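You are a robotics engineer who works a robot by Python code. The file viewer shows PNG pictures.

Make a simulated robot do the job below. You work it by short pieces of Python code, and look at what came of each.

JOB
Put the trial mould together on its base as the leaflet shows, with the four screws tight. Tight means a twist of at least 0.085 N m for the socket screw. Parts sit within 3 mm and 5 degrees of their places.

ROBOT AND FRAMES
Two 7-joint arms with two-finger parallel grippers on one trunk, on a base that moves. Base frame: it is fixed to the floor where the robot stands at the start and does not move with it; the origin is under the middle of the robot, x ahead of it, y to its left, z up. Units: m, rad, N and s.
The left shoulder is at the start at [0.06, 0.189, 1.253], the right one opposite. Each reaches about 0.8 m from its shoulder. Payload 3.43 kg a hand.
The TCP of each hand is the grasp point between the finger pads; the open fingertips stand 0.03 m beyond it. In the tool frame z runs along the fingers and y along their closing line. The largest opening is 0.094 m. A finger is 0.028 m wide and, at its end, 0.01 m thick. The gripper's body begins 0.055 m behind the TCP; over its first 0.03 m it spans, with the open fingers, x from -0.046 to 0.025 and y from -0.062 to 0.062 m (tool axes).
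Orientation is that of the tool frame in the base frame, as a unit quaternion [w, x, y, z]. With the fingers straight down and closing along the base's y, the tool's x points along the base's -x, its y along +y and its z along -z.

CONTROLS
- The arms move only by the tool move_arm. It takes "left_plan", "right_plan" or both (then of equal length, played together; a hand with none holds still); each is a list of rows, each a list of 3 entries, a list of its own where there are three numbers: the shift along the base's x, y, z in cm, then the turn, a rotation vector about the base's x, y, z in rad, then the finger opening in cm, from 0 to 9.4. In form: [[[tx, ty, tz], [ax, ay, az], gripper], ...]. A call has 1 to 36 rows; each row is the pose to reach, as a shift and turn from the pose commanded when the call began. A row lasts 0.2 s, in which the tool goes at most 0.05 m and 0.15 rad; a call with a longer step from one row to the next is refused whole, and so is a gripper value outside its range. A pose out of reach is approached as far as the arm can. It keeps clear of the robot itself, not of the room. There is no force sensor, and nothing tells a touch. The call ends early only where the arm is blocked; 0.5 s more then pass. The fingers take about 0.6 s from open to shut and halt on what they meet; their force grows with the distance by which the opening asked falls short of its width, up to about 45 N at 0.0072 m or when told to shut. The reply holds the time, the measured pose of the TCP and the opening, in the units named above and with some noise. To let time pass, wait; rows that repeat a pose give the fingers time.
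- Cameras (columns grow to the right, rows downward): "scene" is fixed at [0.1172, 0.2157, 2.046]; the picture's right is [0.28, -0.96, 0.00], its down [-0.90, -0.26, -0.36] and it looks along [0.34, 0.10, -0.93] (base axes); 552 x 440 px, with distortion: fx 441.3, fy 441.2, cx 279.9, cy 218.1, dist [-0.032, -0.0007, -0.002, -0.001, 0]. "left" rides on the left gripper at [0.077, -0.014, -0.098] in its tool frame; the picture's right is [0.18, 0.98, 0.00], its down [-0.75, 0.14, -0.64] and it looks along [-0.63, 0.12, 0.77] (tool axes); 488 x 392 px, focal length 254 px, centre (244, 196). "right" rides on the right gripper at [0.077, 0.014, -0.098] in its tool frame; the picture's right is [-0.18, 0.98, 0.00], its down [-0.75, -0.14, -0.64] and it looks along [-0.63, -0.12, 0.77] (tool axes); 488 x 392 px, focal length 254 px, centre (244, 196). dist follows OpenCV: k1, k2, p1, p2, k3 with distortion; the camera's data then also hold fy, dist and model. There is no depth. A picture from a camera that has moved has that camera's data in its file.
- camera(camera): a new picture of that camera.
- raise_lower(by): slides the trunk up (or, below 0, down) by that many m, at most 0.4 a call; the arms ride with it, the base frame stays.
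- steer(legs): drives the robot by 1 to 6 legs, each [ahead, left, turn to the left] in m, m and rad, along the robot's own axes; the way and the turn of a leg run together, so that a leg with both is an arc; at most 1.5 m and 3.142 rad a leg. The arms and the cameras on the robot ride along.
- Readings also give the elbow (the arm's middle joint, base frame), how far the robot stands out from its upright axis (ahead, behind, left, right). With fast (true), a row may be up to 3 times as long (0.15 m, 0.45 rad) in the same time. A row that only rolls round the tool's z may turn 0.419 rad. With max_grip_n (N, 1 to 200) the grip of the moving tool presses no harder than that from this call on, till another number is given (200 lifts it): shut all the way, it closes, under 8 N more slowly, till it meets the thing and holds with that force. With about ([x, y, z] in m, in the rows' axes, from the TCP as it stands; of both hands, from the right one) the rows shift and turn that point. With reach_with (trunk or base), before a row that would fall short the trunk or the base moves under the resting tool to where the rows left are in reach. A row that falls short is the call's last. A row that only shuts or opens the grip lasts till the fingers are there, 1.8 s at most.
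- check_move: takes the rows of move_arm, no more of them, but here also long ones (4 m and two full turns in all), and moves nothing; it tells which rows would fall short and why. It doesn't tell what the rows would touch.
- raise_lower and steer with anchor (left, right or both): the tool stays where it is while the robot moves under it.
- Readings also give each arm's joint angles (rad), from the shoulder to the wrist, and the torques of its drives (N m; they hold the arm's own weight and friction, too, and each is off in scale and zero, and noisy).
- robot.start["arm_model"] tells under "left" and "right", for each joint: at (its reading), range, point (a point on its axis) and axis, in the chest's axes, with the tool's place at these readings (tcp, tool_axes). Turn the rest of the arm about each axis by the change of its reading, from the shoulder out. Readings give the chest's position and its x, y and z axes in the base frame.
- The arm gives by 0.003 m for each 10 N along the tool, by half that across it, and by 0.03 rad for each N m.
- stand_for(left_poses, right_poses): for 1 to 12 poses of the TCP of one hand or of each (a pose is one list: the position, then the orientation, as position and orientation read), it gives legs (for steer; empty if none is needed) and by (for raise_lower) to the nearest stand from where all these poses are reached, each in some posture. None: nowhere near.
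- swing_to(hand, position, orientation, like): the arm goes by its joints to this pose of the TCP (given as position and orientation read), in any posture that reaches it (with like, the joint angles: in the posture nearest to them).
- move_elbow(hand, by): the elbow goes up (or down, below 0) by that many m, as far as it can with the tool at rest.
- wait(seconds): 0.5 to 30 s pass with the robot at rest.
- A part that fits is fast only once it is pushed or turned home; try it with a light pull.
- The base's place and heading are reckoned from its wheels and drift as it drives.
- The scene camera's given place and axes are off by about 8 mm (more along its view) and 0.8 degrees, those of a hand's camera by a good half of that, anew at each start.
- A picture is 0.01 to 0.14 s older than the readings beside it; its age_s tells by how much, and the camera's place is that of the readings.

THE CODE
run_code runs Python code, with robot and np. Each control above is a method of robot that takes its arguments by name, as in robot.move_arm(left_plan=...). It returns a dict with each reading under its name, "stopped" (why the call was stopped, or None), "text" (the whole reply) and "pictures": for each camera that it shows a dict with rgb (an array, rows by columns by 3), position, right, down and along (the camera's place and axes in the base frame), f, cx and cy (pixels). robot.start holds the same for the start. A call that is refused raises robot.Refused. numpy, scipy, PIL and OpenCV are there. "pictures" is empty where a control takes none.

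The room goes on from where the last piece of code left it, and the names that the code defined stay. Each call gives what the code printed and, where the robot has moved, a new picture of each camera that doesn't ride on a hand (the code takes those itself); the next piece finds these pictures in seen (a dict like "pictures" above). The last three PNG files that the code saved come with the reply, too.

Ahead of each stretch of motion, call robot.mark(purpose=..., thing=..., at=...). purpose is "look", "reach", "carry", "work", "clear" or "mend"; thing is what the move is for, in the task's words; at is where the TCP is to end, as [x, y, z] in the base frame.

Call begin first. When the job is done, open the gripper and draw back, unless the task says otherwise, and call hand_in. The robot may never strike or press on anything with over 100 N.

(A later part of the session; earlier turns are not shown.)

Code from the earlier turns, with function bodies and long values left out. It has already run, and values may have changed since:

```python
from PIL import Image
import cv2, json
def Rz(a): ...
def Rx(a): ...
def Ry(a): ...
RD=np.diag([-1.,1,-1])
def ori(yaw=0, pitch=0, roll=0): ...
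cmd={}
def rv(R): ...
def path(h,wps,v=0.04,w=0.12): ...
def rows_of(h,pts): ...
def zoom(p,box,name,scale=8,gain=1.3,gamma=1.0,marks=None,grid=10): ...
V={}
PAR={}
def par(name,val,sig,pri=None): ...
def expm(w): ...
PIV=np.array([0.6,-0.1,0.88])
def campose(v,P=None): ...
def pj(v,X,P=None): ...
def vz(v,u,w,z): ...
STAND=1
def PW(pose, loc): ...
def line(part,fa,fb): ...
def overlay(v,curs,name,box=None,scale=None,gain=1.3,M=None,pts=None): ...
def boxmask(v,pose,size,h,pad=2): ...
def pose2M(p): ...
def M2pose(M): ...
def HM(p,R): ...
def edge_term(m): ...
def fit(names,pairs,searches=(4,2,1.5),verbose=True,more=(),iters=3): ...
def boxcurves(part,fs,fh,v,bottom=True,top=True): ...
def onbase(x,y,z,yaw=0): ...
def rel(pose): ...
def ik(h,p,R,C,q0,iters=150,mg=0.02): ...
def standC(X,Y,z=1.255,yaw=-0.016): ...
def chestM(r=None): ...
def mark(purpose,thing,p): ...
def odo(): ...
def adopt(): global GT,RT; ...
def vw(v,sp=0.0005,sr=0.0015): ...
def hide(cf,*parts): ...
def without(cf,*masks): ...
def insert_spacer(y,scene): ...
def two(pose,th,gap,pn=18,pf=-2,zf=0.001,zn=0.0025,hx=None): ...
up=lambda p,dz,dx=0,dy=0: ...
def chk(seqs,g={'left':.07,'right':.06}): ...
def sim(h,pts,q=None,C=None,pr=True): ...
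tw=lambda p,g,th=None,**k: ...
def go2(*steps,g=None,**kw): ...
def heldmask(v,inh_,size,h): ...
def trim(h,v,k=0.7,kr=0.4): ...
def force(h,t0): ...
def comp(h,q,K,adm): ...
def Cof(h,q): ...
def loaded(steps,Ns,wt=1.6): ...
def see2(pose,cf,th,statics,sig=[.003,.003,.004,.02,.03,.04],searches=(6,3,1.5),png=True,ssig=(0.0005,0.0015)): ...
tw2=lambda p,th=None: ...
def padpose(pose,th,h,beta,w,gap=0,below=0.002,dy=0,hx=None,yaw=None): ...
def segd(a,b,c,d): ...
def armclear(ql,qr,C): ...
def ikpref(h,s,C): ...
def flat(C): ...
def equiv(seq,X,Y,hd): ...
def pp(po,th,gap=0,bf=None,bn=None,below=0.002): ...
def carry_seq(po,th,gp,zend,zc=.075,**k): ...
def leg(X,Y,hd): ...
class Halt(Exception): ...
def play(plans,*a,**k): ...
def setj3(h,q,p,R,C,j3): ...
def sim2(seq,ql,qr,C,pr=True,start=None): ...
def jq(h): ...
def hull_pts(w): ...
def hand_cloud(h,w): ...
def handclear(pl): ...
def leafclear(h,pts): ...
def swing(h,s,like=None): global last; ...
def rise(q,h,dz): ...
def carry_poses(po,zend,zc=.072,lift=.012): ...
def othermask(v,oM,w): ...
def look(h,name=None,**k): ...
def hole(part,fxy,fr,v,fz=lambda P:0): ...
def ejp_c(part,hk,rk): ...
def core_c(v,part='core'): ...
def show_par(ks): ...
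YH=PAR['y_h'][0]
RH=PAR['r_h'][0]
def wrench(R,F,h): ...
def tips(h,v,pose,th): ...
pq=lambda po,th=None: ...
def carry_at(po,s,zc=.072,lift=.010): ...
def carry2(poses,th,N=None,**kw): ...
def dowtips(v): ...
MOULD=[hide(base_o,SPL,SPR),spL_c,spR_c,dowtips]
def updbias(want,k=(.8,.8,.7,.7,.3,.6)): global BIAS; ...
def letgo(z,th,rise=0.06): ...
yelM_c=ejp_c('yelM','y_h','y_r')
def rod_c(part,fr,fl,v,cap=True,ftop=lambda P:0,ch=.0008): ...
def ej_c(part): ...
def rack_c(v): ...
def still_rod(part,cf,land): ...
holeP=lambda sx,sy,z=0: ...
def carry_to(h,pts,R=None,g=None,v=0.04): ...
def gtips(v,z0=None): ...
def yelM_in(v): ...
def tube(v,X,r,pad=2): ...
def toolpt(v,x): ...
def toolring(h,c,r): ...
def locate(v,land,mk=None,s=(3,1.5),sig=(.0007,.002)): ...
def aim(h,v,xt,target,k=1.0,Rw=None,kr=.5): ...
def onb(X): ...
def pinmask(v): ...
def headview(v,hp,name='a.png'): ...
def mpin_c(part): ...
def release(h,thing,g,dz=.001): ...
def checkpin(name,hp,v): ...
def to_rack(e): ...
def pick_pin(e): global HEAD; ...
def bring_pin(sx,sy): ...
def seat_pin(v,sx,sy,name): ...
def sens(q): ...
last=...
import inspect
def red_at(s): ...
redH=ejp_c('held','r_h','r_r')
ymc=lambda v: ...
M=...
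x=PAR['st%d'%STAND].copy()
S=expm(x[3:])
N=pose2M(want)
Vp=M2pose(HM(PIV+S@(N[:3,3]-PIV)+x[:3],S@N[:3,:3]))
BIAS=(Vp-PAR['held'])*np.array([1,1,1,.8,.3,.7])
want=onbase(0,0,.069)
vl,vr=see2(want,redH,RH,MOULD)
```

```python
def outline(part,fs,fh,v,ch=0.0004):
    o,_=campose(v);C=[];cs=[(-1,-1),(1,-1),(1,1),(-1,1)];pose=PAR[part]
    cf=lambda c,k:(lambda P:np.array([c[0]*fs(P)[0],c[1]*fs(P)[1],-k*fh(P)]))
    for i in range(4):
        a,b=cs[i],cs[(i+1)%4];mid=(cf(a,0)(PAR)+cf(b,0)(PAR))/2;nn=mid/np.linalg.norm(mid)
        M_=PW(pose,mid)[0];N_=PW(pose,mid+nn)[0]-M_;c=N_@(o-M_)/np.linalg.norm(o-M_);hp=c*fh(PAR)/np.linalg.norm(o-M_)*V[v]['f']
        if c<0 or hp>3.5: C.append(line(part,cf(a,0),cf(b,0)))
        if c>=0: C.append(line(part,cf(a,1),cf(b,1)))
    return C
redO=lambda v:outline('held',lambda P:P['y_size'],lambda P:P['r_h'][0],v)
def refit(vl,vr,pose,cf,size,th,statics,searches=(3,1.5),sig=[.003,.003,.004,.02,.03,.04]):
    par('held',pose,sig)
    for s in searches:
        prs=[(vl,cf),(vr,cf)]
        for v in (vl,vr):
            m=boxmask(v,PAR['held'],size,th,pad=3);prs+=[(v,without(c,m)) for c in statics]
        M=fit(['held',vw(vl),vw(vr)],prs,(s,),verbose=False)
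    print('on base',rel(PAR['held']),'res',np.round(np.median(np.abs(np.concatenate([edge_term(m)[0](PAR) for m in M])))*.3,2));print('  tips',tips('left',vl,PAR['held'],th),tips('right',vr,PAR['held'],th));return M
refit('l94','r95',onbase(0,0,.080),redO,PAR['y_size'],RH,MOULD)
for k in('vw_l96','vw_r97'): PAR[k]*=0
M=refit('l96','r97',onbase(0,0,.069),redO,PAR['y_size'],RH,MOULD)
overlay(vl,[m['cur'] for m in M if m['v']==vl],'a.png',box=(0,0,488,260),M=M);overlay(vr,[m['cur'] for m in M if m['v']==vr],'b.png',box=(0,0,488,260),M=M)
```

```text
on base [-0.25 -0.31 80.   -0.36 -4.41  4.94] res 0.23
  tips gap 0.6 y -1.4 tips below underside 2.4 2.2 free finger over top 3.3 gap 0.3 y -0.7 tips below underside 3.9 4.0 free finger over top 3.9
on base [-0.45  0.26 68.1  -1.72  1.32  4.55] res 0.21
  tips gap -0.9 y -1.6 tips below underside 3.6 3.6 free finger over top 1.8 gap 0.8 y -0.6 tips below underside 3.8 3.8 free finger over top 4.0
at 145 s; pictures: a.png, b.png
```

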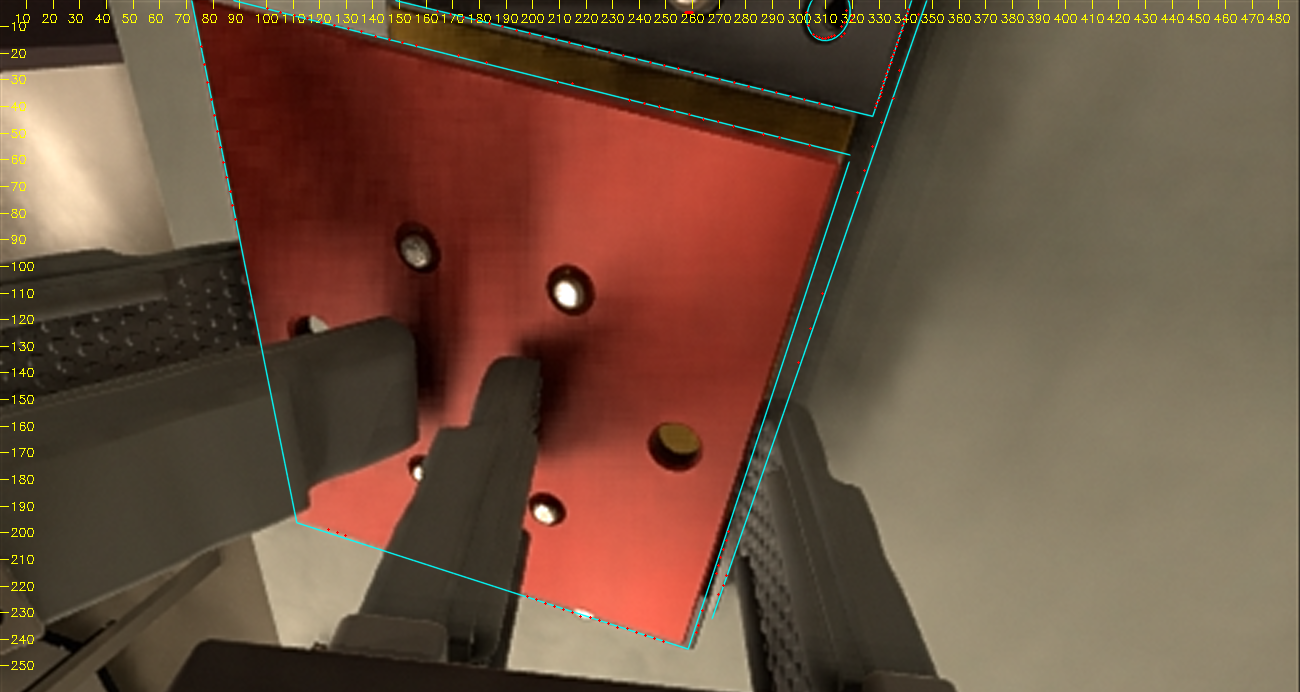

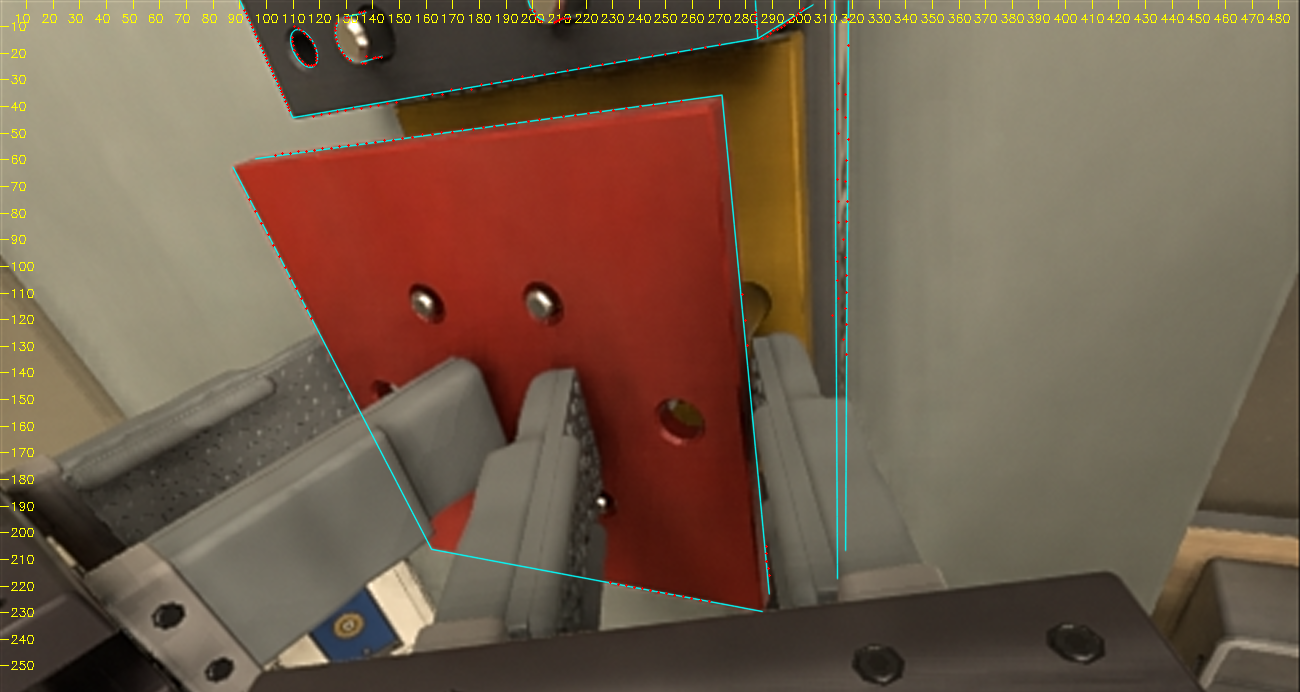

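```python
BIAS[:2]-=.4*(PAR['held']-want)[:2]
carry2([onbase(0,0,z)+BIAS for z in (.061,.053,.049,.045,.038)],RH)
want=onbase(0,0,.038)
vl=look('left');vr=look('right')
M=refit(vl,vr,want,redO,PAR['y_size'],RH,MOULD)
overlay(vl,[m['cur'] for m in M if m['v']==vl],'a.png',box=(0,0,488,260),M=M);overlay(vr,[m['cur'] for m in M if m['v']==vr],'b.png',box=(0,0,488,260),M=M)
```

```text
clear 0.162 every row is in reach
t 146.3 left p=[ 0.6418 -0.1029  0.9404] err_mm=[ 3.5 -2.9  3. ] rot_mrad=[ -7. -16.  -3.] w=0.0465
t 146.3 right p=[ 0.547  -0.1011  0.9387] err_mm=[-6.2 -2.5 -0.2] rot_mrad=[-3. 19.  0.] w=0.0368
l98 tool [ 0.6419 -0.1029  0.9408] err_mm [ 3.71 -2.93  3.37] rot_mrad [ -6.3 -17.1  -2.4]
r99 tool [ 0.5472 -0.1002  0.9376] err_mm [-6.03 -1.61 -1.3 ] rot_mrad [-2.  18.6  0.1]
on base [-0.51  0.17 39.16 -1.23 -4.09 -0.9 ] res 0.24
  tips gap 0.7 y -1.2 tips below underside 2.7 2.6 free finger over top 3.1 gap 0.2 y -0.9 tips below underside 4.4 4.5 free finger over top 3.1
at 146 s; pictures: scene, a.png, b.png
```

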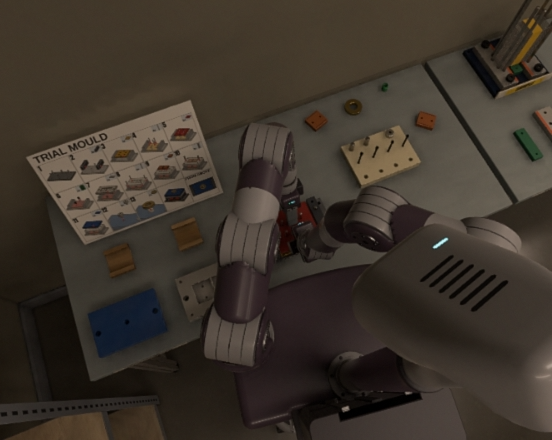

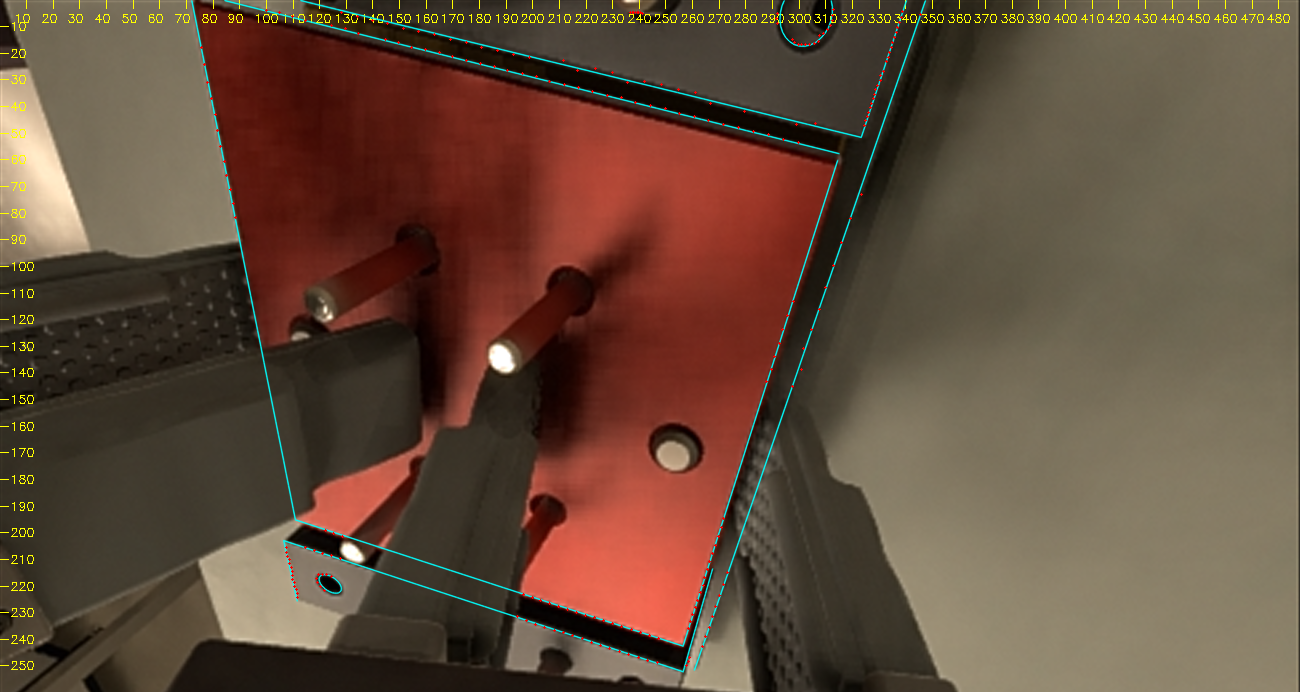

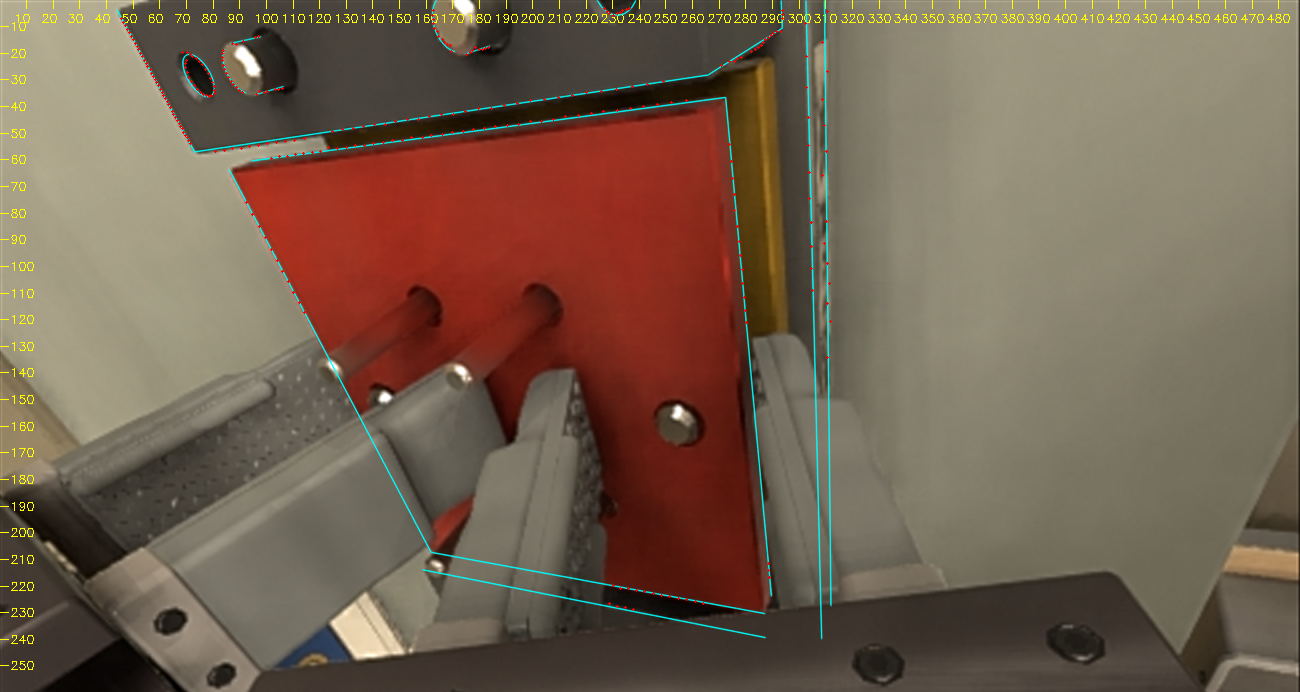

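```python
BIAS[:2]-=.4*(PAR['held']-want)[:2];BIAS[2]-=.0007
carry2([onbase(0,0,z)+BIAS for z in (.030,.023,.0195)],RH)
po=letgo(.0182,RH)
vl=look('left');vr=look('right')
M=refit(vl,vr,onbase(0,0,YH+RH),redO,PAR['y_size'],RH,MOULD)
overlay(vl,[m['cur'] for m in M if m['v']==vl],'a.png',box=(0,0,488,260),M=M);overlay(vr,[m['cur'] for m in M if m['v']==vr],'b.png',box=(0,0,488,260),M=M)
```

```text
clear 0.158 every row is in reach
t 147.1 left p=[ 0.6418 -0.1027  0.9211] err_mm=[ 3.4 -2.8  3. ] rot_mrad=[ -3. -19.  -1.] w=0.0459
t 147.1 right p=[ 0.5486 -0.1004  0.9216] err_mm=[-5.1 -1.9  1.9] rot_mrad=[-5. 18. -3.] w=0.0367
t 148.9 left p=[ 0.6427 -0.1018  0.9188] err_mm=[-2.5 -0.5  0.9] rot_mrad=[ 3. -4. -4.] w=0.0453
t 148.9 right p=[ 0.5441 -0.102   0.916 ] err_mm=[-2.5 -2.1 -0.1] rot_mrad=[ 1. -3. -1.] w=0.0358
l100 tool [ 0.6423 -0.1018  0.9191] err_mm [-2.79 -0.57  1.15] rot_mrad [ 1.5 -4.9 -4.3]
r101 tool [ 0.5447 -0.1008  0.9155] err_mm [-1.94 -0.92 -0.64] rot_mrad [ 1.2 -3.4 -1.9]
on base [-0.53  0.05 17.23 -0.51 -2.2   0.9 ] res 0.25
  tips gap 1.0 y -0.6 tips below underside 1.8 1.7 free finger over top 3.3 gap 2.3 y -1.6 tips below underside 4.6 4.6 free finger over top 2.7
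at 149 s; pictures: scene, a.png, b.png
```

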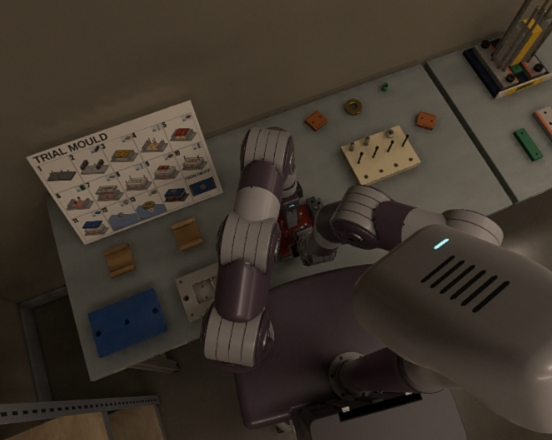

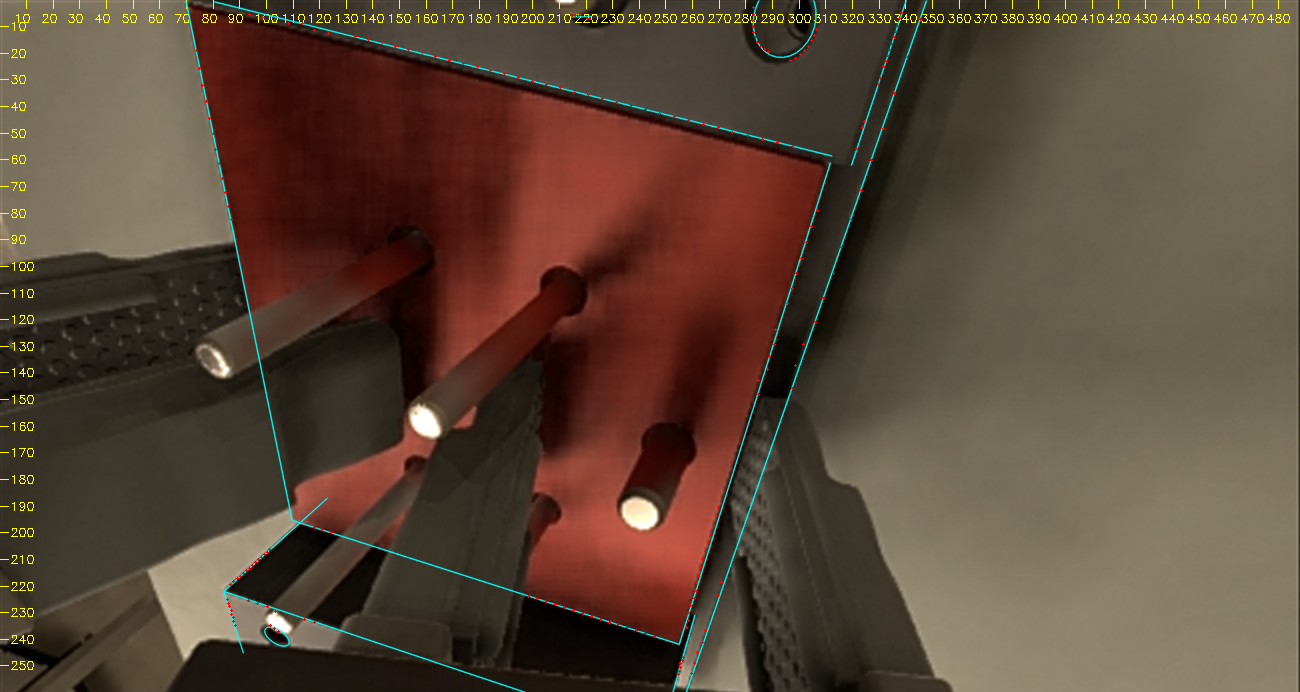

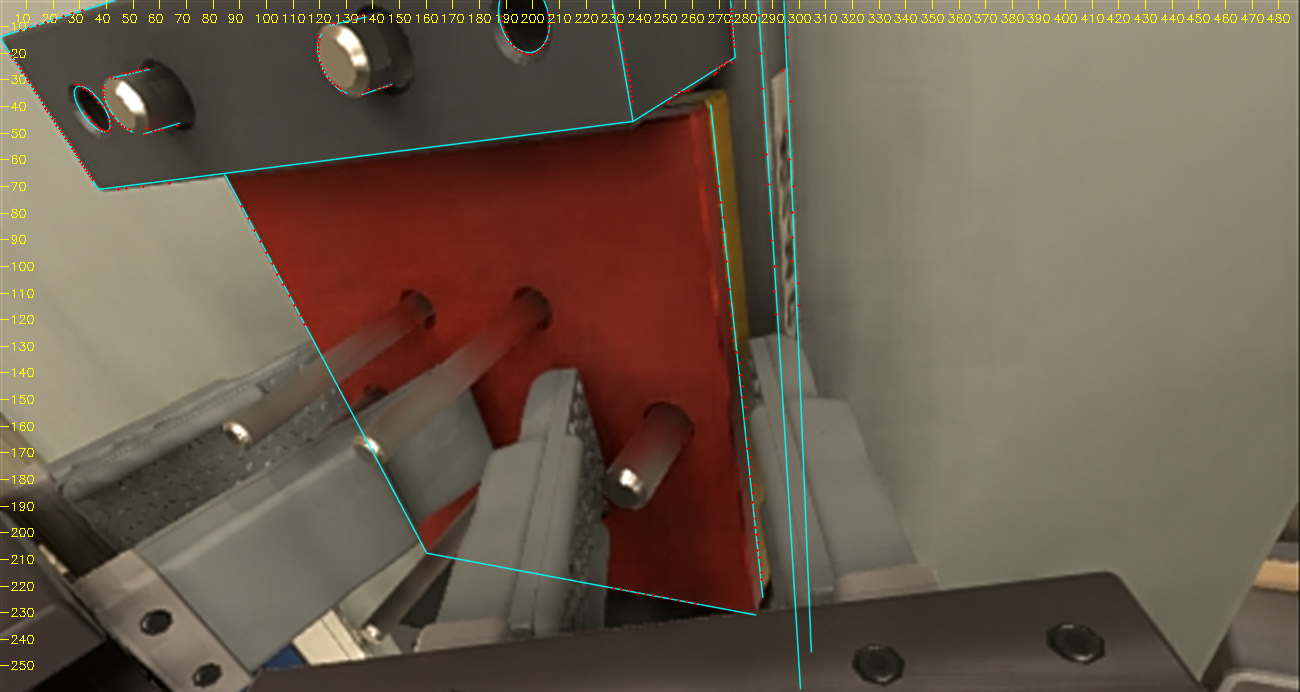

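```python
print([k for k in V])
def where(X,minpx=0):
    out=[]
    for k,q in V.items():
        if 'rgb' not in q: continue
        o,R=campose(k);Xc=(np.array(X)-o)@R
        if Xc[2]<.03: continue
        u=pj(k,X)[0];H,Wd=q['rgb'].shape[:2]
        if 8<u[0]<Wd-8 and 8<u[1]<H-8 and not('mask' in q and q['mask'][int(u[1]),int(u[0])]): out.append((round(float(np.linalg.norm(Xc)),3),k,np.round(u).astype(int).tolist()))
    return sorted(out)
print(where([.78,-.035,.875])[:12]);print(where([.93,-.565,.875])[:12])
print(where([.86,.27,.97])[:12])
```

```text
['S0', 'L0', 'L1', 'R1', 'Lc', 'La', 'Lb', 'toolleft', 'toolright', 'r_sp2a', 'r_sp2b', 'r_sp2c', 'r_sp2d', 'r_sp2e', 'r_sp2f', 'r_sp2g', 'r_sp2h', 'r_sp2i', 'r_c1', 'r_sp1a', 'l_st2', 'r21', 'r22', 'r_sp1f', 'r24', 'r25', 'l_y1', 'r_y1', 'l_y2', 'r_y2', 'l_y3', 'r_y3', 'l32', 'r33', 'l34', 'r35', 'l36', 'r37', 'l_y5', 'r_y5', 'S4', 'l_y6', 'r_y6', 'l43', 'r44', 'l45', 'r46', 'l47', 'r48', 'l49', 'r50', 'l51', 'r52', 'l53', 'r54', 'l55', 'r56', 'r_e3a', 'r58', 'r59', 'r_e3b', 'l_e3b', 'r62', 'r63', 'r64', 'r65', 'r66', 'r67', 'r68', 'r69', 'r70', 'r71', 'r72', 'r73', 'r74', 'r75', 'r76', 'r77', 'r78', 'r79', 'r80', 'r81', 'r82', 'r_pins', 'l_r1', 'r_r1', 'l86', 'r87', 'l88', 'r89', 'l_r2', 'r_r2', 'l_r3', 'r_r3', 'l94', 'r95', 'l96', 'r97', 'l98', 'r99', 'l100', 'r101']
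[(0.313, 'r_y5', [12, 50]), (0.356, 'r_c1', [410, 208]), (0.369, 'r_y1', [99, 244]), (0.42, 'L1', [79, 176]), (0.458, 'Lc', [36, 118]), (1.313, 'S0', [247, 186]), (1.313, 'S4', [247, 186])]
[(1.525, 'S0', [382, 89]), (1.525, 'S4', [382, 89])]
[(0.219, 'La', [275, 168]), (0.345, 'l_st2', [252, 214]), (0.405, 'Lc', [251, 215]), (1.272, 'S0', [130, 187]), (1.272, 'S4', [130, 187])]
at 149 s; pictures: none, as the robot has not moved
```

```python
def rect_leaf(v,name,y0=.46,y1=.03,s0=0,s1=.30,ppm=3200):
    nY=int((y0-y1)*ppm);nS=int((s1-s0)*ppm);Y,S=np.meshgrid(np.linspace(y0,y1,nY),np.linspace(s1,s0,nS))
    d=np.array([.53,0,1]);d/=np.linalg.norm(d);X=np.stack([.801+S*d[0],Y,.861+S*d[2]],-1).reshape(-1,3);u=pj(v,X).reshape(nS,nY,2).astype(np.float32)
    im=cv2.remap(np.clip(V[v]['rgb']*1.15,0,255).astype(np.uint8),u[...,0],u[...,1],cv2.INTER_CUBIC);Image.fromarray(im).save(name)
rect_leaf('La','a.png')
a=zoom(V['S0'],(232,168,264,200),None,16,1.8);b=zoom(V['S0'],(368,72,400,104),None,16,1.8)
c=zoom(V['r_c1'],(380,178,444,242),None,8,1.5);d=zoom(V['r_y1'],(67,212,131,276),None,8,1.5)
Image.fromarray(np.vstack([np.hstack([a,b]),np.hstack([c,d])])).save('b.png')
```

```text
at 149 s; pictures: a.png, b.png
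```

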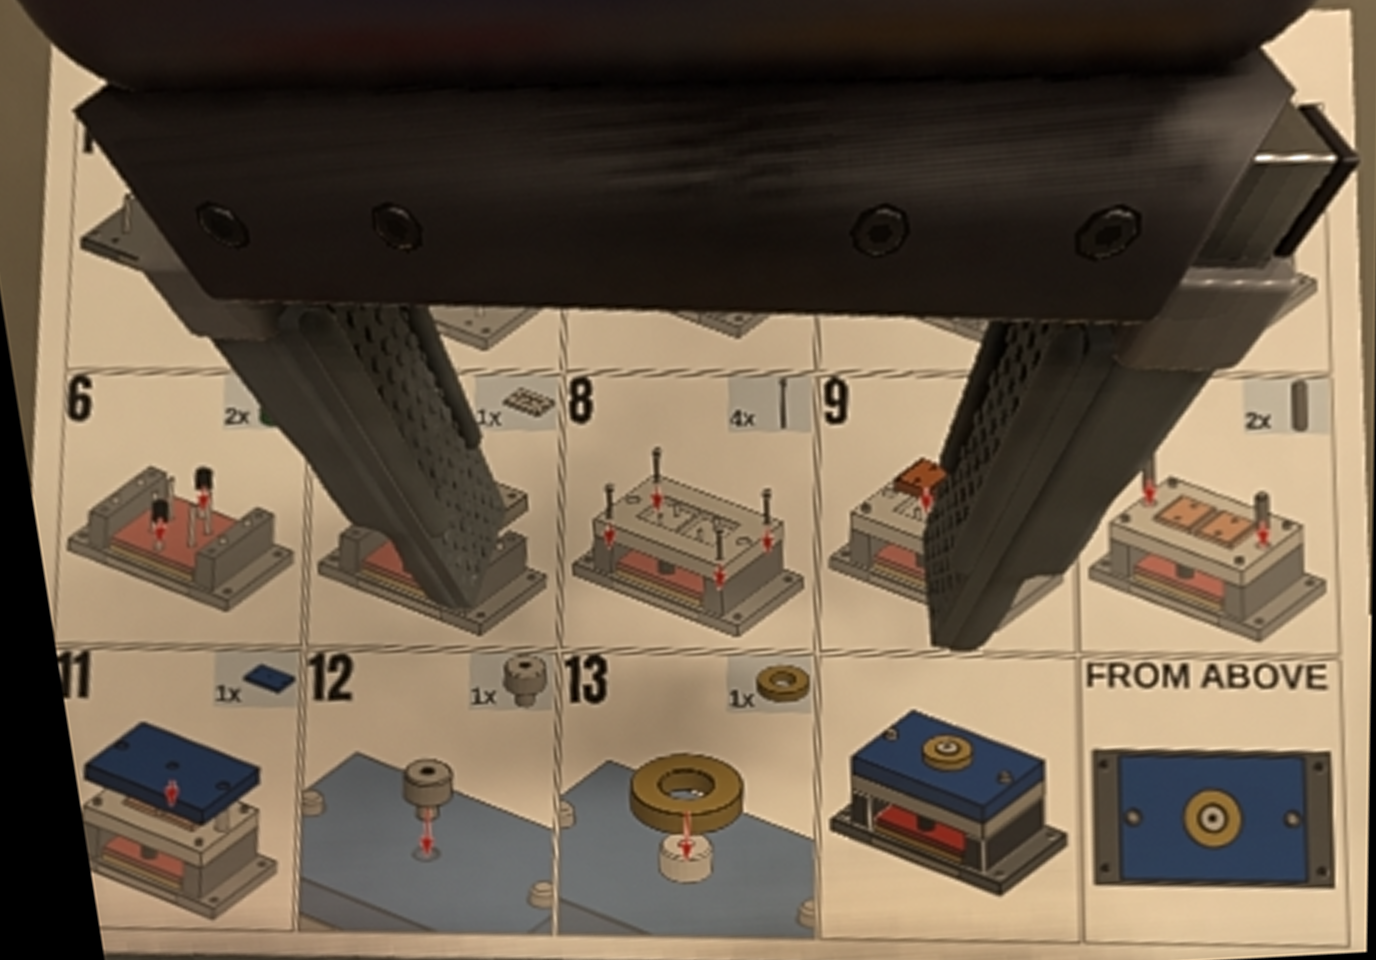

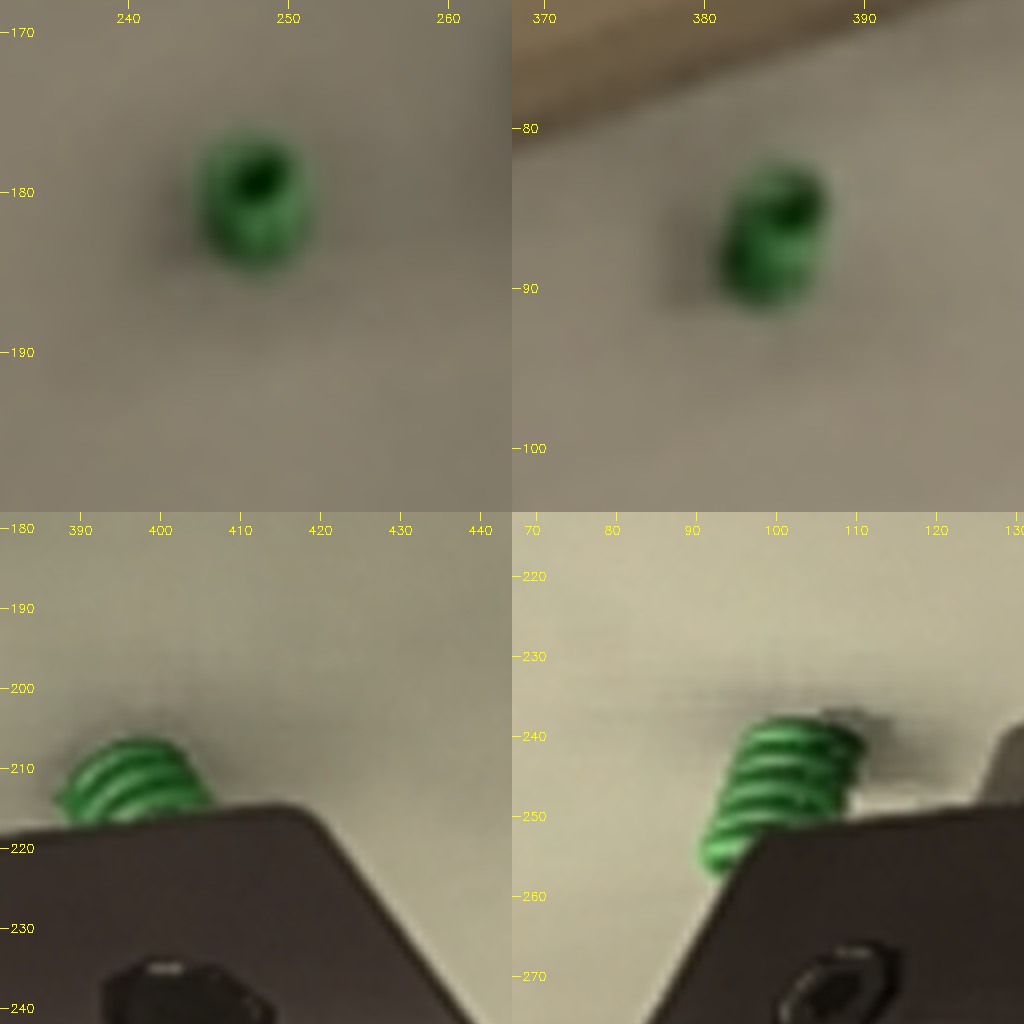

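```python
for z in(.886,): print(vz('S0',248.1,179.2,z),vz('S0',385.2,84.8,z))
print(vz('S0',247.8,182.3,.86),vz('S0',383.8,88.5,.86))
print(vz('r_y1',103,242,.86),vz('r_c1',398,213,.86))
print(last['text'])
print(robot.start['arm_model']['right'])
a=zoom(V['S0'],(300,90,440,200),None,9,1.8);Image.fromarray(a).save('a.png')
```

```text
[ 0.795 -0.044  0.886] [ 0.9337 -0.5763  0.886 ]
[ 0.7984 -0.0423  0.86  ] [ 0.9381 -0.5798  0.86  ]
[ 0.8006 -0.0493  0.86  ] [ 0.8022 -0.041   0.86  ]
time_s: 148.9
left_position: [0.565, 0.3281, 0.919]
left_orientation: [-0.059, 0.434, 0.892, -0.117]
left_gripper_width: 0.0453
left_joint angles: [-0.419, 1.063, 0.244, 1.506, 0.262, 0.564, -1.236]
left_joint torques: [0.15, -14.55, -7.27, -1.1, 0.06, 0.55, 0.08]
left_elbow: [0.4881, 0.3474, 1.3625]
right_position: [0.4886, 0.2658, 0.9162]
right_orientation: [-0.179, 0.882, -0.428, 0.086]
right_gripper_width: 0.0358
right_joint angles: [-0.827, 0.15, 1.6, 1.306, -2.32, 0.339, 1.412]
right_joint torques: [0.24, -7.75, -6.65, -2.27, -0.06, 0.54, 0.09]
right_elbow: [0.4097, 0.1611, 1.371]
left joints allow a turn about the tool's z of: [1.745, -4.189]
right joints allow a turn about the tool's z of: [1.571, -3.84]
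trunk travel left (down, up): [-0.847, 0.143]
robot x, y, heading: [0.2266, 0.1299, 0.513]
stands out: [0.495, 0.258, 0.275, 0.281]
chest position: [0.2269, 0.1288, 1.2781]
chest axes: [[0.8719, 0.4897, -0.0016], [-0.4897, 0.8719, 0.0001], [0.0014, 0.0007, 1.0]]
{'at': [-0.29426, 0.25464, 0.44942, 2.13, -0.00052, 0.307, 0.29461], 'range': [[-2.25147, 2.25147], [-0.31416, 2.70526], [-0.45379, 1.65806], [0.03491, 2.56563], [-2.86234, 2.86234], [-2.00713, 0.95993], [-3.00197, 3.00197]], 'point': [[0.0582, -0.1892, -0.0996], [0.0581, -0.1893, 0.0004], [0.0961, -0.1777, 0.1541], [0.2196, -0.1403, 0.2529], [0.2764, -0.1231, 0.181], [0.33, -0.1069, 0.0058], [0.3301, -0.1069, -0.0642]], 'axis': [[0.0015, 0.0003, -1.0], [-0.29, 0.957, -0.0001], [-0.29, 0.957, -0.0001], [-0.29, 0.957, -0.0001], [0.2912, 0.0881, -0.9526], [-0.2905, 0.9569, -0.0003], [0.0021, 0.0003, -1.0]], 'slides': [False, False, False, False, False, False, False], 'tcp': [0.3304, -0.1068, -0.1992], 'tool_axes': [[-1.0, -0.0001, -0.0021], [-0.0001, 1.0, 0.0003], [0.0021, 0.0003, -1.0]]}
at 149 s; pictures: a.png
```

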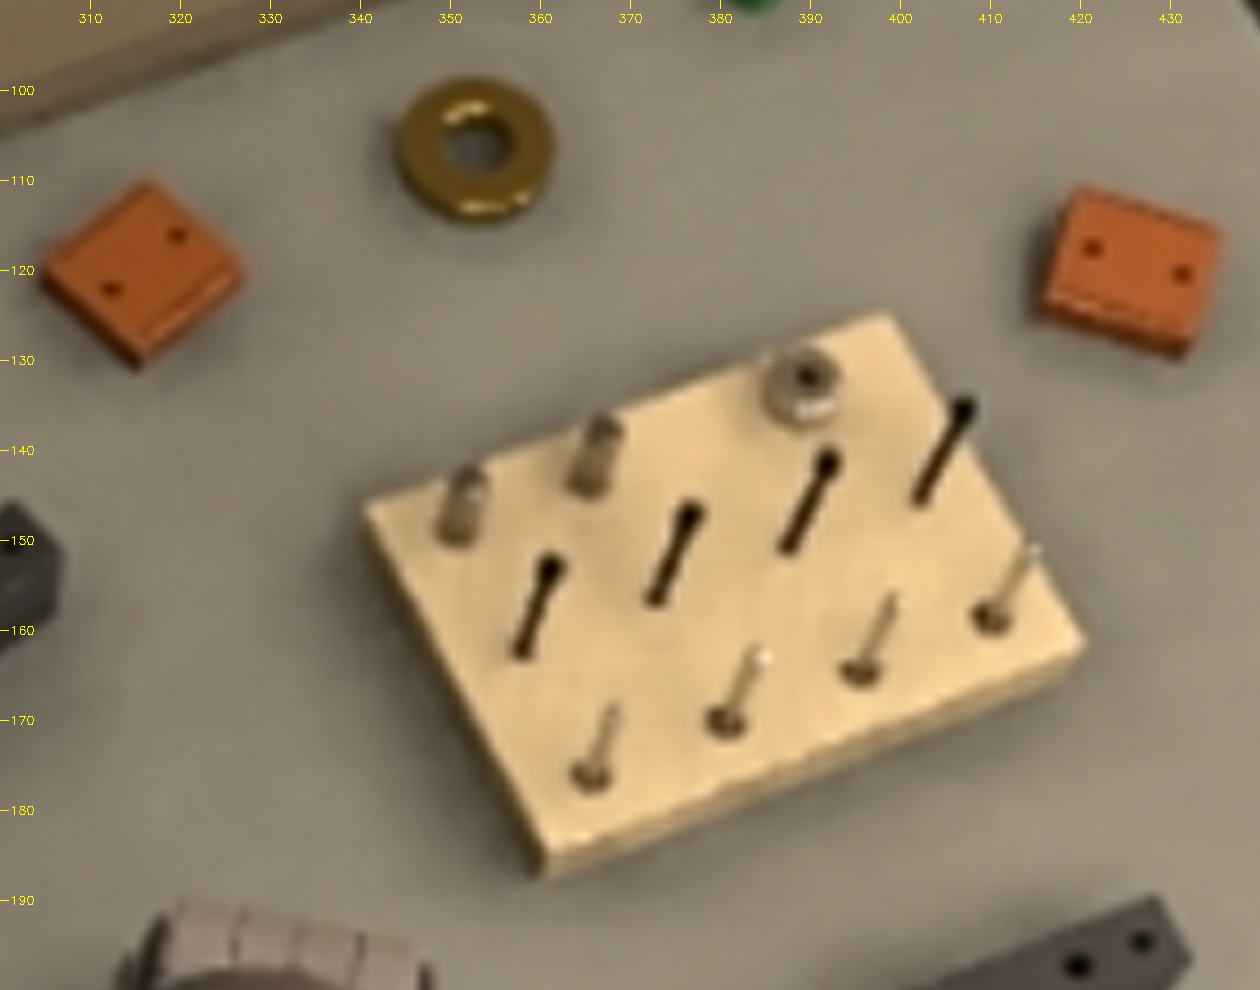

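```python
print('wall',vz('S0',368,81.5,.86),vz('S0',300,105,.86))
SP1=np.array([.800,-.044]);SP2=np.array([.938,-.579])
ins1=vz('S0',316,119.3,.875);ins2=vz('S0',426,119,.875);ring=vz('S0',353,105.5,.872);print(ins1,ins2,ring)
def minpitch(h,p,C,yaw=None):
    sh=C[:3,:3]@[0.058,.189*(1 if h=='left' else -1),0]+C[:3,3];az=np.degrees(np.arctan2(p[1]-sh[1],p[0]-sh[0]))
    for pit in range(0,50,2):
        q,e=ik(h,np.array(p),ori(az,pit),C,np.array([0,.8,.5,1.2,0,.3,0.]),mg=.05)
        if e<1e-4: return pit,round(az),np.round(q,2)
for X,Y,hd in[(.27,-.25,10),(.27,-.28,15),(.27,-.3,20),(.27,-.33,10)]:
    C=standC(X,Y,1.278,np.radians(hd));print(X,Y,hd)
    for h,n,p in[('right','sp2',[*SP2,.898]),('right','ins1',[*ins1[:2],.895]),('right','ring',[*ring[:2],.893]),('left','sp1',[*SP1,.898]),('left','core',[.533,.16,.92]),('left','mould',[.6,-.1,.96]),('right','mould',[.646,-.024,.98]),('right','key',[.478,-.395,.9])]:
        print('  ',h,n,minpitch(h,p,C))
```

```text
wall [ 0.9837 -0.545   0.86  ] [ 0.9884 -0.2998  0.86  ]
[ 0.9099 -0.3191  0.875 ] [ 0.7733 -0.6387  0.875 ] [ 0.9117 -0.4509  0.872 ]
0.27 -0.25 10
   right sp2 (10, -15, array([ 0.43,  1.69, -0.  ,  0.41, -0.  ,  0.87,  0.  ]))
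   right ins1 (2, 11, array([-0.02,  1.56,  0.1 ,  0.54, -0.  ,  0.91,  0.  ]))
   right ring (0, -3, array([ 0.22,  1.62, -0.04,  0.66, -0.  ,  0.91,  0.  ]))
   left sp1 (0, 1, array([-0.15,  1.25,  0.34,  0.87,  0.  ,  0.68, -0.  ]))
   left core (0, 42, array([ 0.56,  0.67,  0.77,  1.61, -0.  ,  0.1 ,  0.  ]))
   left mould (0, -9, array([-0.32,  0.5 ,  0.79,  1.72,  0.01,  0.13, -0.01]))
   right mould (0, 55, array([-0.78,  0.96,  0.4 ,  1.08,  0.  ,  0.7 , -0.  ]))
   right key (0, 15, array([-0.08,  0.52,  1.22,  1.93,  0.  , -0.53,  0.  ]))
0.27 -0.28 15
   right sp2 (6, -13, array([ 0.49,  1.59,  0.07,  0.5 , -0.  ,  0.87,  0.  ]))
   right ins1 (0, 13, array([ 0.03,  1.55,  0.08,  0.6 , -0.  ,  0.91,  0.  ]))
   right ring (0, 0, array([ 0.27,  1.44,  0.2 ,  0.67, -0.  ,  0.83,  0.  ]))
   left sp1 (0, 4, array([-0.19,  1.34,  0.27,  0.77,  0.  ,  0.76, -0.  ]))
   left core (0, 43, array([ 0.5 ,  0.72,  0.72,  1.5 , -0.  ,  0.19, -0.  ]))
   left mould (0, -3, array([-0.31,  0.53,  0.77,  1.67,  0.  ,  0.17, -0.01]))
   right mould (0, 57, array([-0.74,  1.  ,  0.37,  1.04,  0.  ,  0.73, -0.  ]))
   right key (0, 27, array([-0.21,  0.51,  1.25,  1.93, -0.  , -0.55,  0.  ]))
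0.27 -0.3 20
   right sp2 (2, -12, array([ 0.57,  1.58,  0.05,  0.57, -0.  ,  0.91,  0.  ]))
   right ins1 (0, 15, array([ 0.09,  1.44,  0.19,  0.66, -0.  ,  0.84,  0.  ]))
   right ring (0, 1, array([ 0.34,  1.35,  0.27,  0.77, -0.  ,  0.75,  0.  ]))
   left sp1 (0, 6, array([-0.24,  1.46,  0.17,  0.64,  0.  ,  0.87, -0.  ]))
   left core (0, 44, array([ 0.42,  0.78,  0.67,  1.42, -0.  ,  0.27, -0.  ]))
   left mould (0, 0, array([-0.34,  0.57,  0.74,  1.62,  0.  ,  0.22, -0.  ]))
   right mould (0, 59, array([-0.69,  1.01,  0.36,  1.03,  0.  ,  0.74, -0.  ]))
   right key (0, 35, array([-0.27,  0.5 ,  1.28,  1.93, -0.  , -0.56,  0.  ]))
0.27 -0.33 10
   right sp2 (6, -7, array([ 0.3 ,  1.66,  0.  ,  0.46, -0.  ,  0.91,  0.  ]))
   right ins1 (6, 19, array([-0.15,  1.65,  0.03,  0.45, -0.  ,  0.9 ,  0.  ]))
   right ring (2, 6, array([ 0.07,  1.52,  0.14,  0.58, -0.  ,  0.87,  0.  ]))
   left sp1 (0, 10, array([ 0.  ,  1.29,  0.31,  0.83,  0.  ,  0.71, -0.  ]))
   left core (0, 51, array([ 0.72,  0.78,  0.66,  1.43, -0.  ,  0.27,  0.  ]))
   left mould (0, 6, array([-0.06,  0.5 ,  0.79,  1.72,  0.  ,  0.13, -0.  ]))
   right mould (2, 59, array([-0.86,  1.27,  0.14,  0.78,  0.  ,  0.91, -0.  ]))
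   right key (0, 43, array([-0.58,  0.51,  1.15,  1.87, -0.  , -0.39,  0.  ]))
at 149 s; pictures: none, as the robot has not moved
```

```python
STB=(.27,-.27,13)
G3={'left':.052,'right':.043}
upz={h:dict(p=cmd[h][0]+[0,0,.078],R=cmd[h][1]) for h in cmd}
hov=equiv([{'left':dict(p=np.array([.785,-.044,.995]),R=ori(0)),'right':dict(p=np.array([.89,-.579,1.0]),R=ori(0,22))}],*STB)[0]
print(hov['left']['p'],hov['right']['p'],rv(hov['right']['R']@RD.T))
L0,L1=upz['left'],hov['left'];R0,R1=upz['right'],hov['right']
def mix(a,b,s,R=None,dz=0): return dict(p=a['p']*(1-s)+b['p']*s+[0,0,dz],R=expm(rv(b['R']@a['R'].T)*s)@a['R'] if R is None else R)
seq=[upz,{'left':mix(L0,L1,.15),'right':mix(R0,R1,.12,Ry(-.32)@Rx(-.15)@ori(75),.015)},{'left':mix(L0,L1,.4),'right':mix(R0,R1,.35,Ry(-.25)@Rx(-.25)@ori(45),.022)},{'left':mix(L0,L1,.7),'right':mix(R0,R1,.65,Ry(-.25)@Rx(-.22)@ori(10),.02)},hov]
print(sim2(seq,jq('left'),jq('right'),chestM()))
seq2=[upz,{'left':mix(L0,L1,.4),'right':mix(R0,R1,.4,None,.022)},hov]
print(sim2(seq2,jq('left'),jq('right'),chestM()))
```

```text
[ 0.8168 -0.0342  0.995 ] [ 0.7065 -0.5681  1.    ] [-0.0763 -0.3789 -0.3926]
[-0.41  0.88  0.21  1.62  0.23  0.68 -1.2 ] [-0.81 -0.02  1.33  1.68 -2.16  0.29  1.23] 0.156 0.0
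[-0.36  0.9   0.19  1.59  0.21  0.67 -1.05] [-0.64  0.15  1.01  1.86 -1.9   0.29  1.07] 0.158 0.0
[-0.29  0.93  0.16  1.52  0.17  0.66 -0.79] [-0.27  0.23  0.89  1.85 -1.75  0.28  1.07] 0.173 0.0
[-0.22  1.    0.12  1.42  0.1   0.66 -0.44] [ 0.19  0.46  0.65  1.72 -1.6   0.12  1.08] 0.244 0.0
[-0.17  1.09  0.07  1.28  0.    0.7  -0.06] [ 0.53  1.19 -0.26  1.67 -2.57 -0.21  2.3 ] 0.373 0.0
0.15578755859334947
[-0.41  0.88  0.21  1.62  0.23  0.68 -1.2 ] [-0.81 -0.02  1.33  1.68 -2.16  0.29  1.23] 0.156 0.0
[-0.29  0.93  0.16  1.52  0.17  0.66 -0.79] [-0.04 -0.29  1.57  1.48 -2.73  0.04  1.82] 0.17 0.0
[-0.17  1.09  0.07  1.28  0.    0.7  -0.06] [ 0.53  0.7   0.81  0.92 -2.82 -0.35  2.55] 0.287 0.0003
0.15578755859334947
at 149 s; pictures: none, as the robot has not moved
```

```python
hov=equiv([{'left':dict(p=np.array([.785,-.044,.995]),R=ori(0)),'right':dict(p=np.array([.895,-.579,1.0]),R=ori(0,12))}],*STB)[0]
L1=hov['left'];R1=hov['right']
def lean(az,inp,outp): return Rz(np.radians(az))@Ry(-inp)@Rx(outp)@Rz(-np.radians(az))
seq=[upz,{'left':mix(L0,L1,.15),'right':mix(R0,R1,.12,lean(15,.25,-.22)@ori(75),.015)},{'left':mix(L0,L1,.4),'right':mix(R0,R1,.35,lean(-5,.0,-.25)@ori(45),.022)},{'left':mix(L0,L1,.7),'right':mix(R0,R1,.65,lean(-25,.0,-.12)@ori(10),.02)},hov]
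print(sim2(seq,jq('left'),jq('right'),chestM()))
q=sim('right',[s['right'] for s in seq],pr=False)[-1]
CB=standC(*STB[:2],1.278,np.radians(STB[2]))
for p,pit in(([.91,-.579,.95],18),([.926,-.579,.896],22)):
    q,e=ik('right',np.array(p),ori(0,pit),CB,q);print(np.round(q,2),e)
pl={h:path(h,[dict(**s[h],n=n,g=g[h]) for s,n,g in zip(seq,(3,2,4,5,5),(G3,G3,{'left':.045,'right':.045},{'left':.045,'right':.045},{'left':.045,'right':.045}))]) for h in cmd}
print(handclear(pl),leafclear('left',pl['left']))
print([round(float(np.linalg.norm(rv(b[1]@a[1].T))),2) for h in pl for a,b in zip(pl[h],pl[h][1:])])
print(robot.check_move(**{h+'_plan':rows_of(h,pl[h]) for h in pl})['text'])
```

```text
[-0.41  0.88  0.21  1.62  0.23  0.68 -1.2 ] [-0.81 -0.02  1.33  1.68 -2.16  0.29  1.23] 0.156 0.0
[-0.36  0.9   0.19  1.59  0.21  0.67 -1.05] [-0.63  0.19  0.96  1.88 -1.87  0.28  1.04] 0.157 0.0
[-0.29  0.93  0.16  1.52  0.17  0.66 -0.79] [-0.25  0.78  0.02  2.17 -0.87  0.33  0.14] 0.163 0.0
[-0.22  1.    0.12  1.42  0.1   0.66 -0.44] [ 0.19  0.95 -0.13  1.91 -0.28  0.44 -0.28] 0.213 0.0
[-0.17  1.09  0.07  1.28  0.    0.7  -0.06] [ 0.5   1.23 -0.23  1.44  0.12  0.5  -0.38] 0.37 0.0
0.15578755859334947
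[ 0.51  1.35 -0.2   1.38  0.27  0.32 -0.53] 6.0315259185351935e-06
[ 0.51  1.52 -0.19  1.23  0.45  0.24 -0.7 ] 9.625552901181702e-06
[ 12.  12.  12.  18.  41.  54.  67.  90. 107. 129. 154. 181. 214. 250. 287. 326. 364. 403. 436.] [880. 880. 880. 880. 880. 880. 880. 880. 880. 214. 210. 212. 880. 880. 880. 880. 880. 880. 880.]
[0.0, 0.0, 0.09, 0.09, 0.08, 0.08, 0.08, 0.08, 0.07, 0.07, 0.07, 0.07, 0.07, 0.07, 0.07, 0.07, 0.07, 0.07, 0.0, 0.0, 0.15, 0.15, 0.14, 0.14, 0.14, 0.14, 0.12, 0.12, 0.12, 0.12, 0.12, 0.13, 0.13, 0.13, 0.13, 0.13]
every row is in reach
at 149 s; pictures: scene
```

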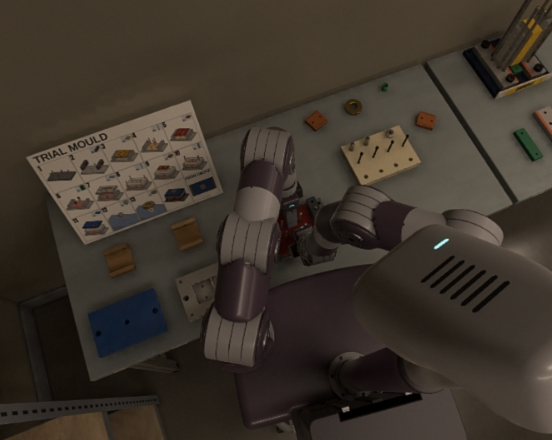

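```python
mark('clear','red plate',upz['left']['p'])
go2(({h:dict(p=cmd[h][0]+[0,0,.002],R=cmd[h][1]) for h in cmd},1),(upz,3),g=G3)
vl=look('left','l_r5');vr=look('right','r_r5')
M=refit(vl,vr,onbase(0,0,YH+RH+.001),redO,PAR['y_size'],RH,MOULD)
overlay(vl,[m['cur'] for m in M if m['v']==vl],'a.png',box=(100,0,388,260),M=M);overlay(vr,[m['cur'] for m in M if m['v']==vr],'b.png',box=(100,0,388,260),M=M)
```

```text
t 150.9 left p=[ 0.6436 -0.1036  0.9961] err_mm=[-1.5 -2.3  0.2] rot_mrad=[ 2. -2. -5.] w=0.0521
t 150.9 right p=[ 0.5447 -0.0991  0.9928] err_mm=[-1.9  0.8 -1.3] rot_mrad=[-0. -4. -4.] w=0.0425
l_r5 tool [ 0.6429 -0.1034  0.9969] err_mm [-2.19 -2.17  0.97] rot_mrad [ 1.  -2.5 -4. ]
r_r5 tool [ 0.5445 -0.0989  0.9927] err_mm [-2.14  1.01 -1.47] rot_mrad [ 0.7 -3.1 -2.9]
on base [ 0.09 -0.44 17.3  -4.36  4.21  7.24] res 0.26
  tips gap -16.9 y -1.2 tips below underside -76.1 -76.0 free finger over top 82.7 gap -25.2 y 0.7 tips below underside -70.4 -70.5 free finger over top 80.7
at 151 s; pictures: scene, a.png, b.png
```

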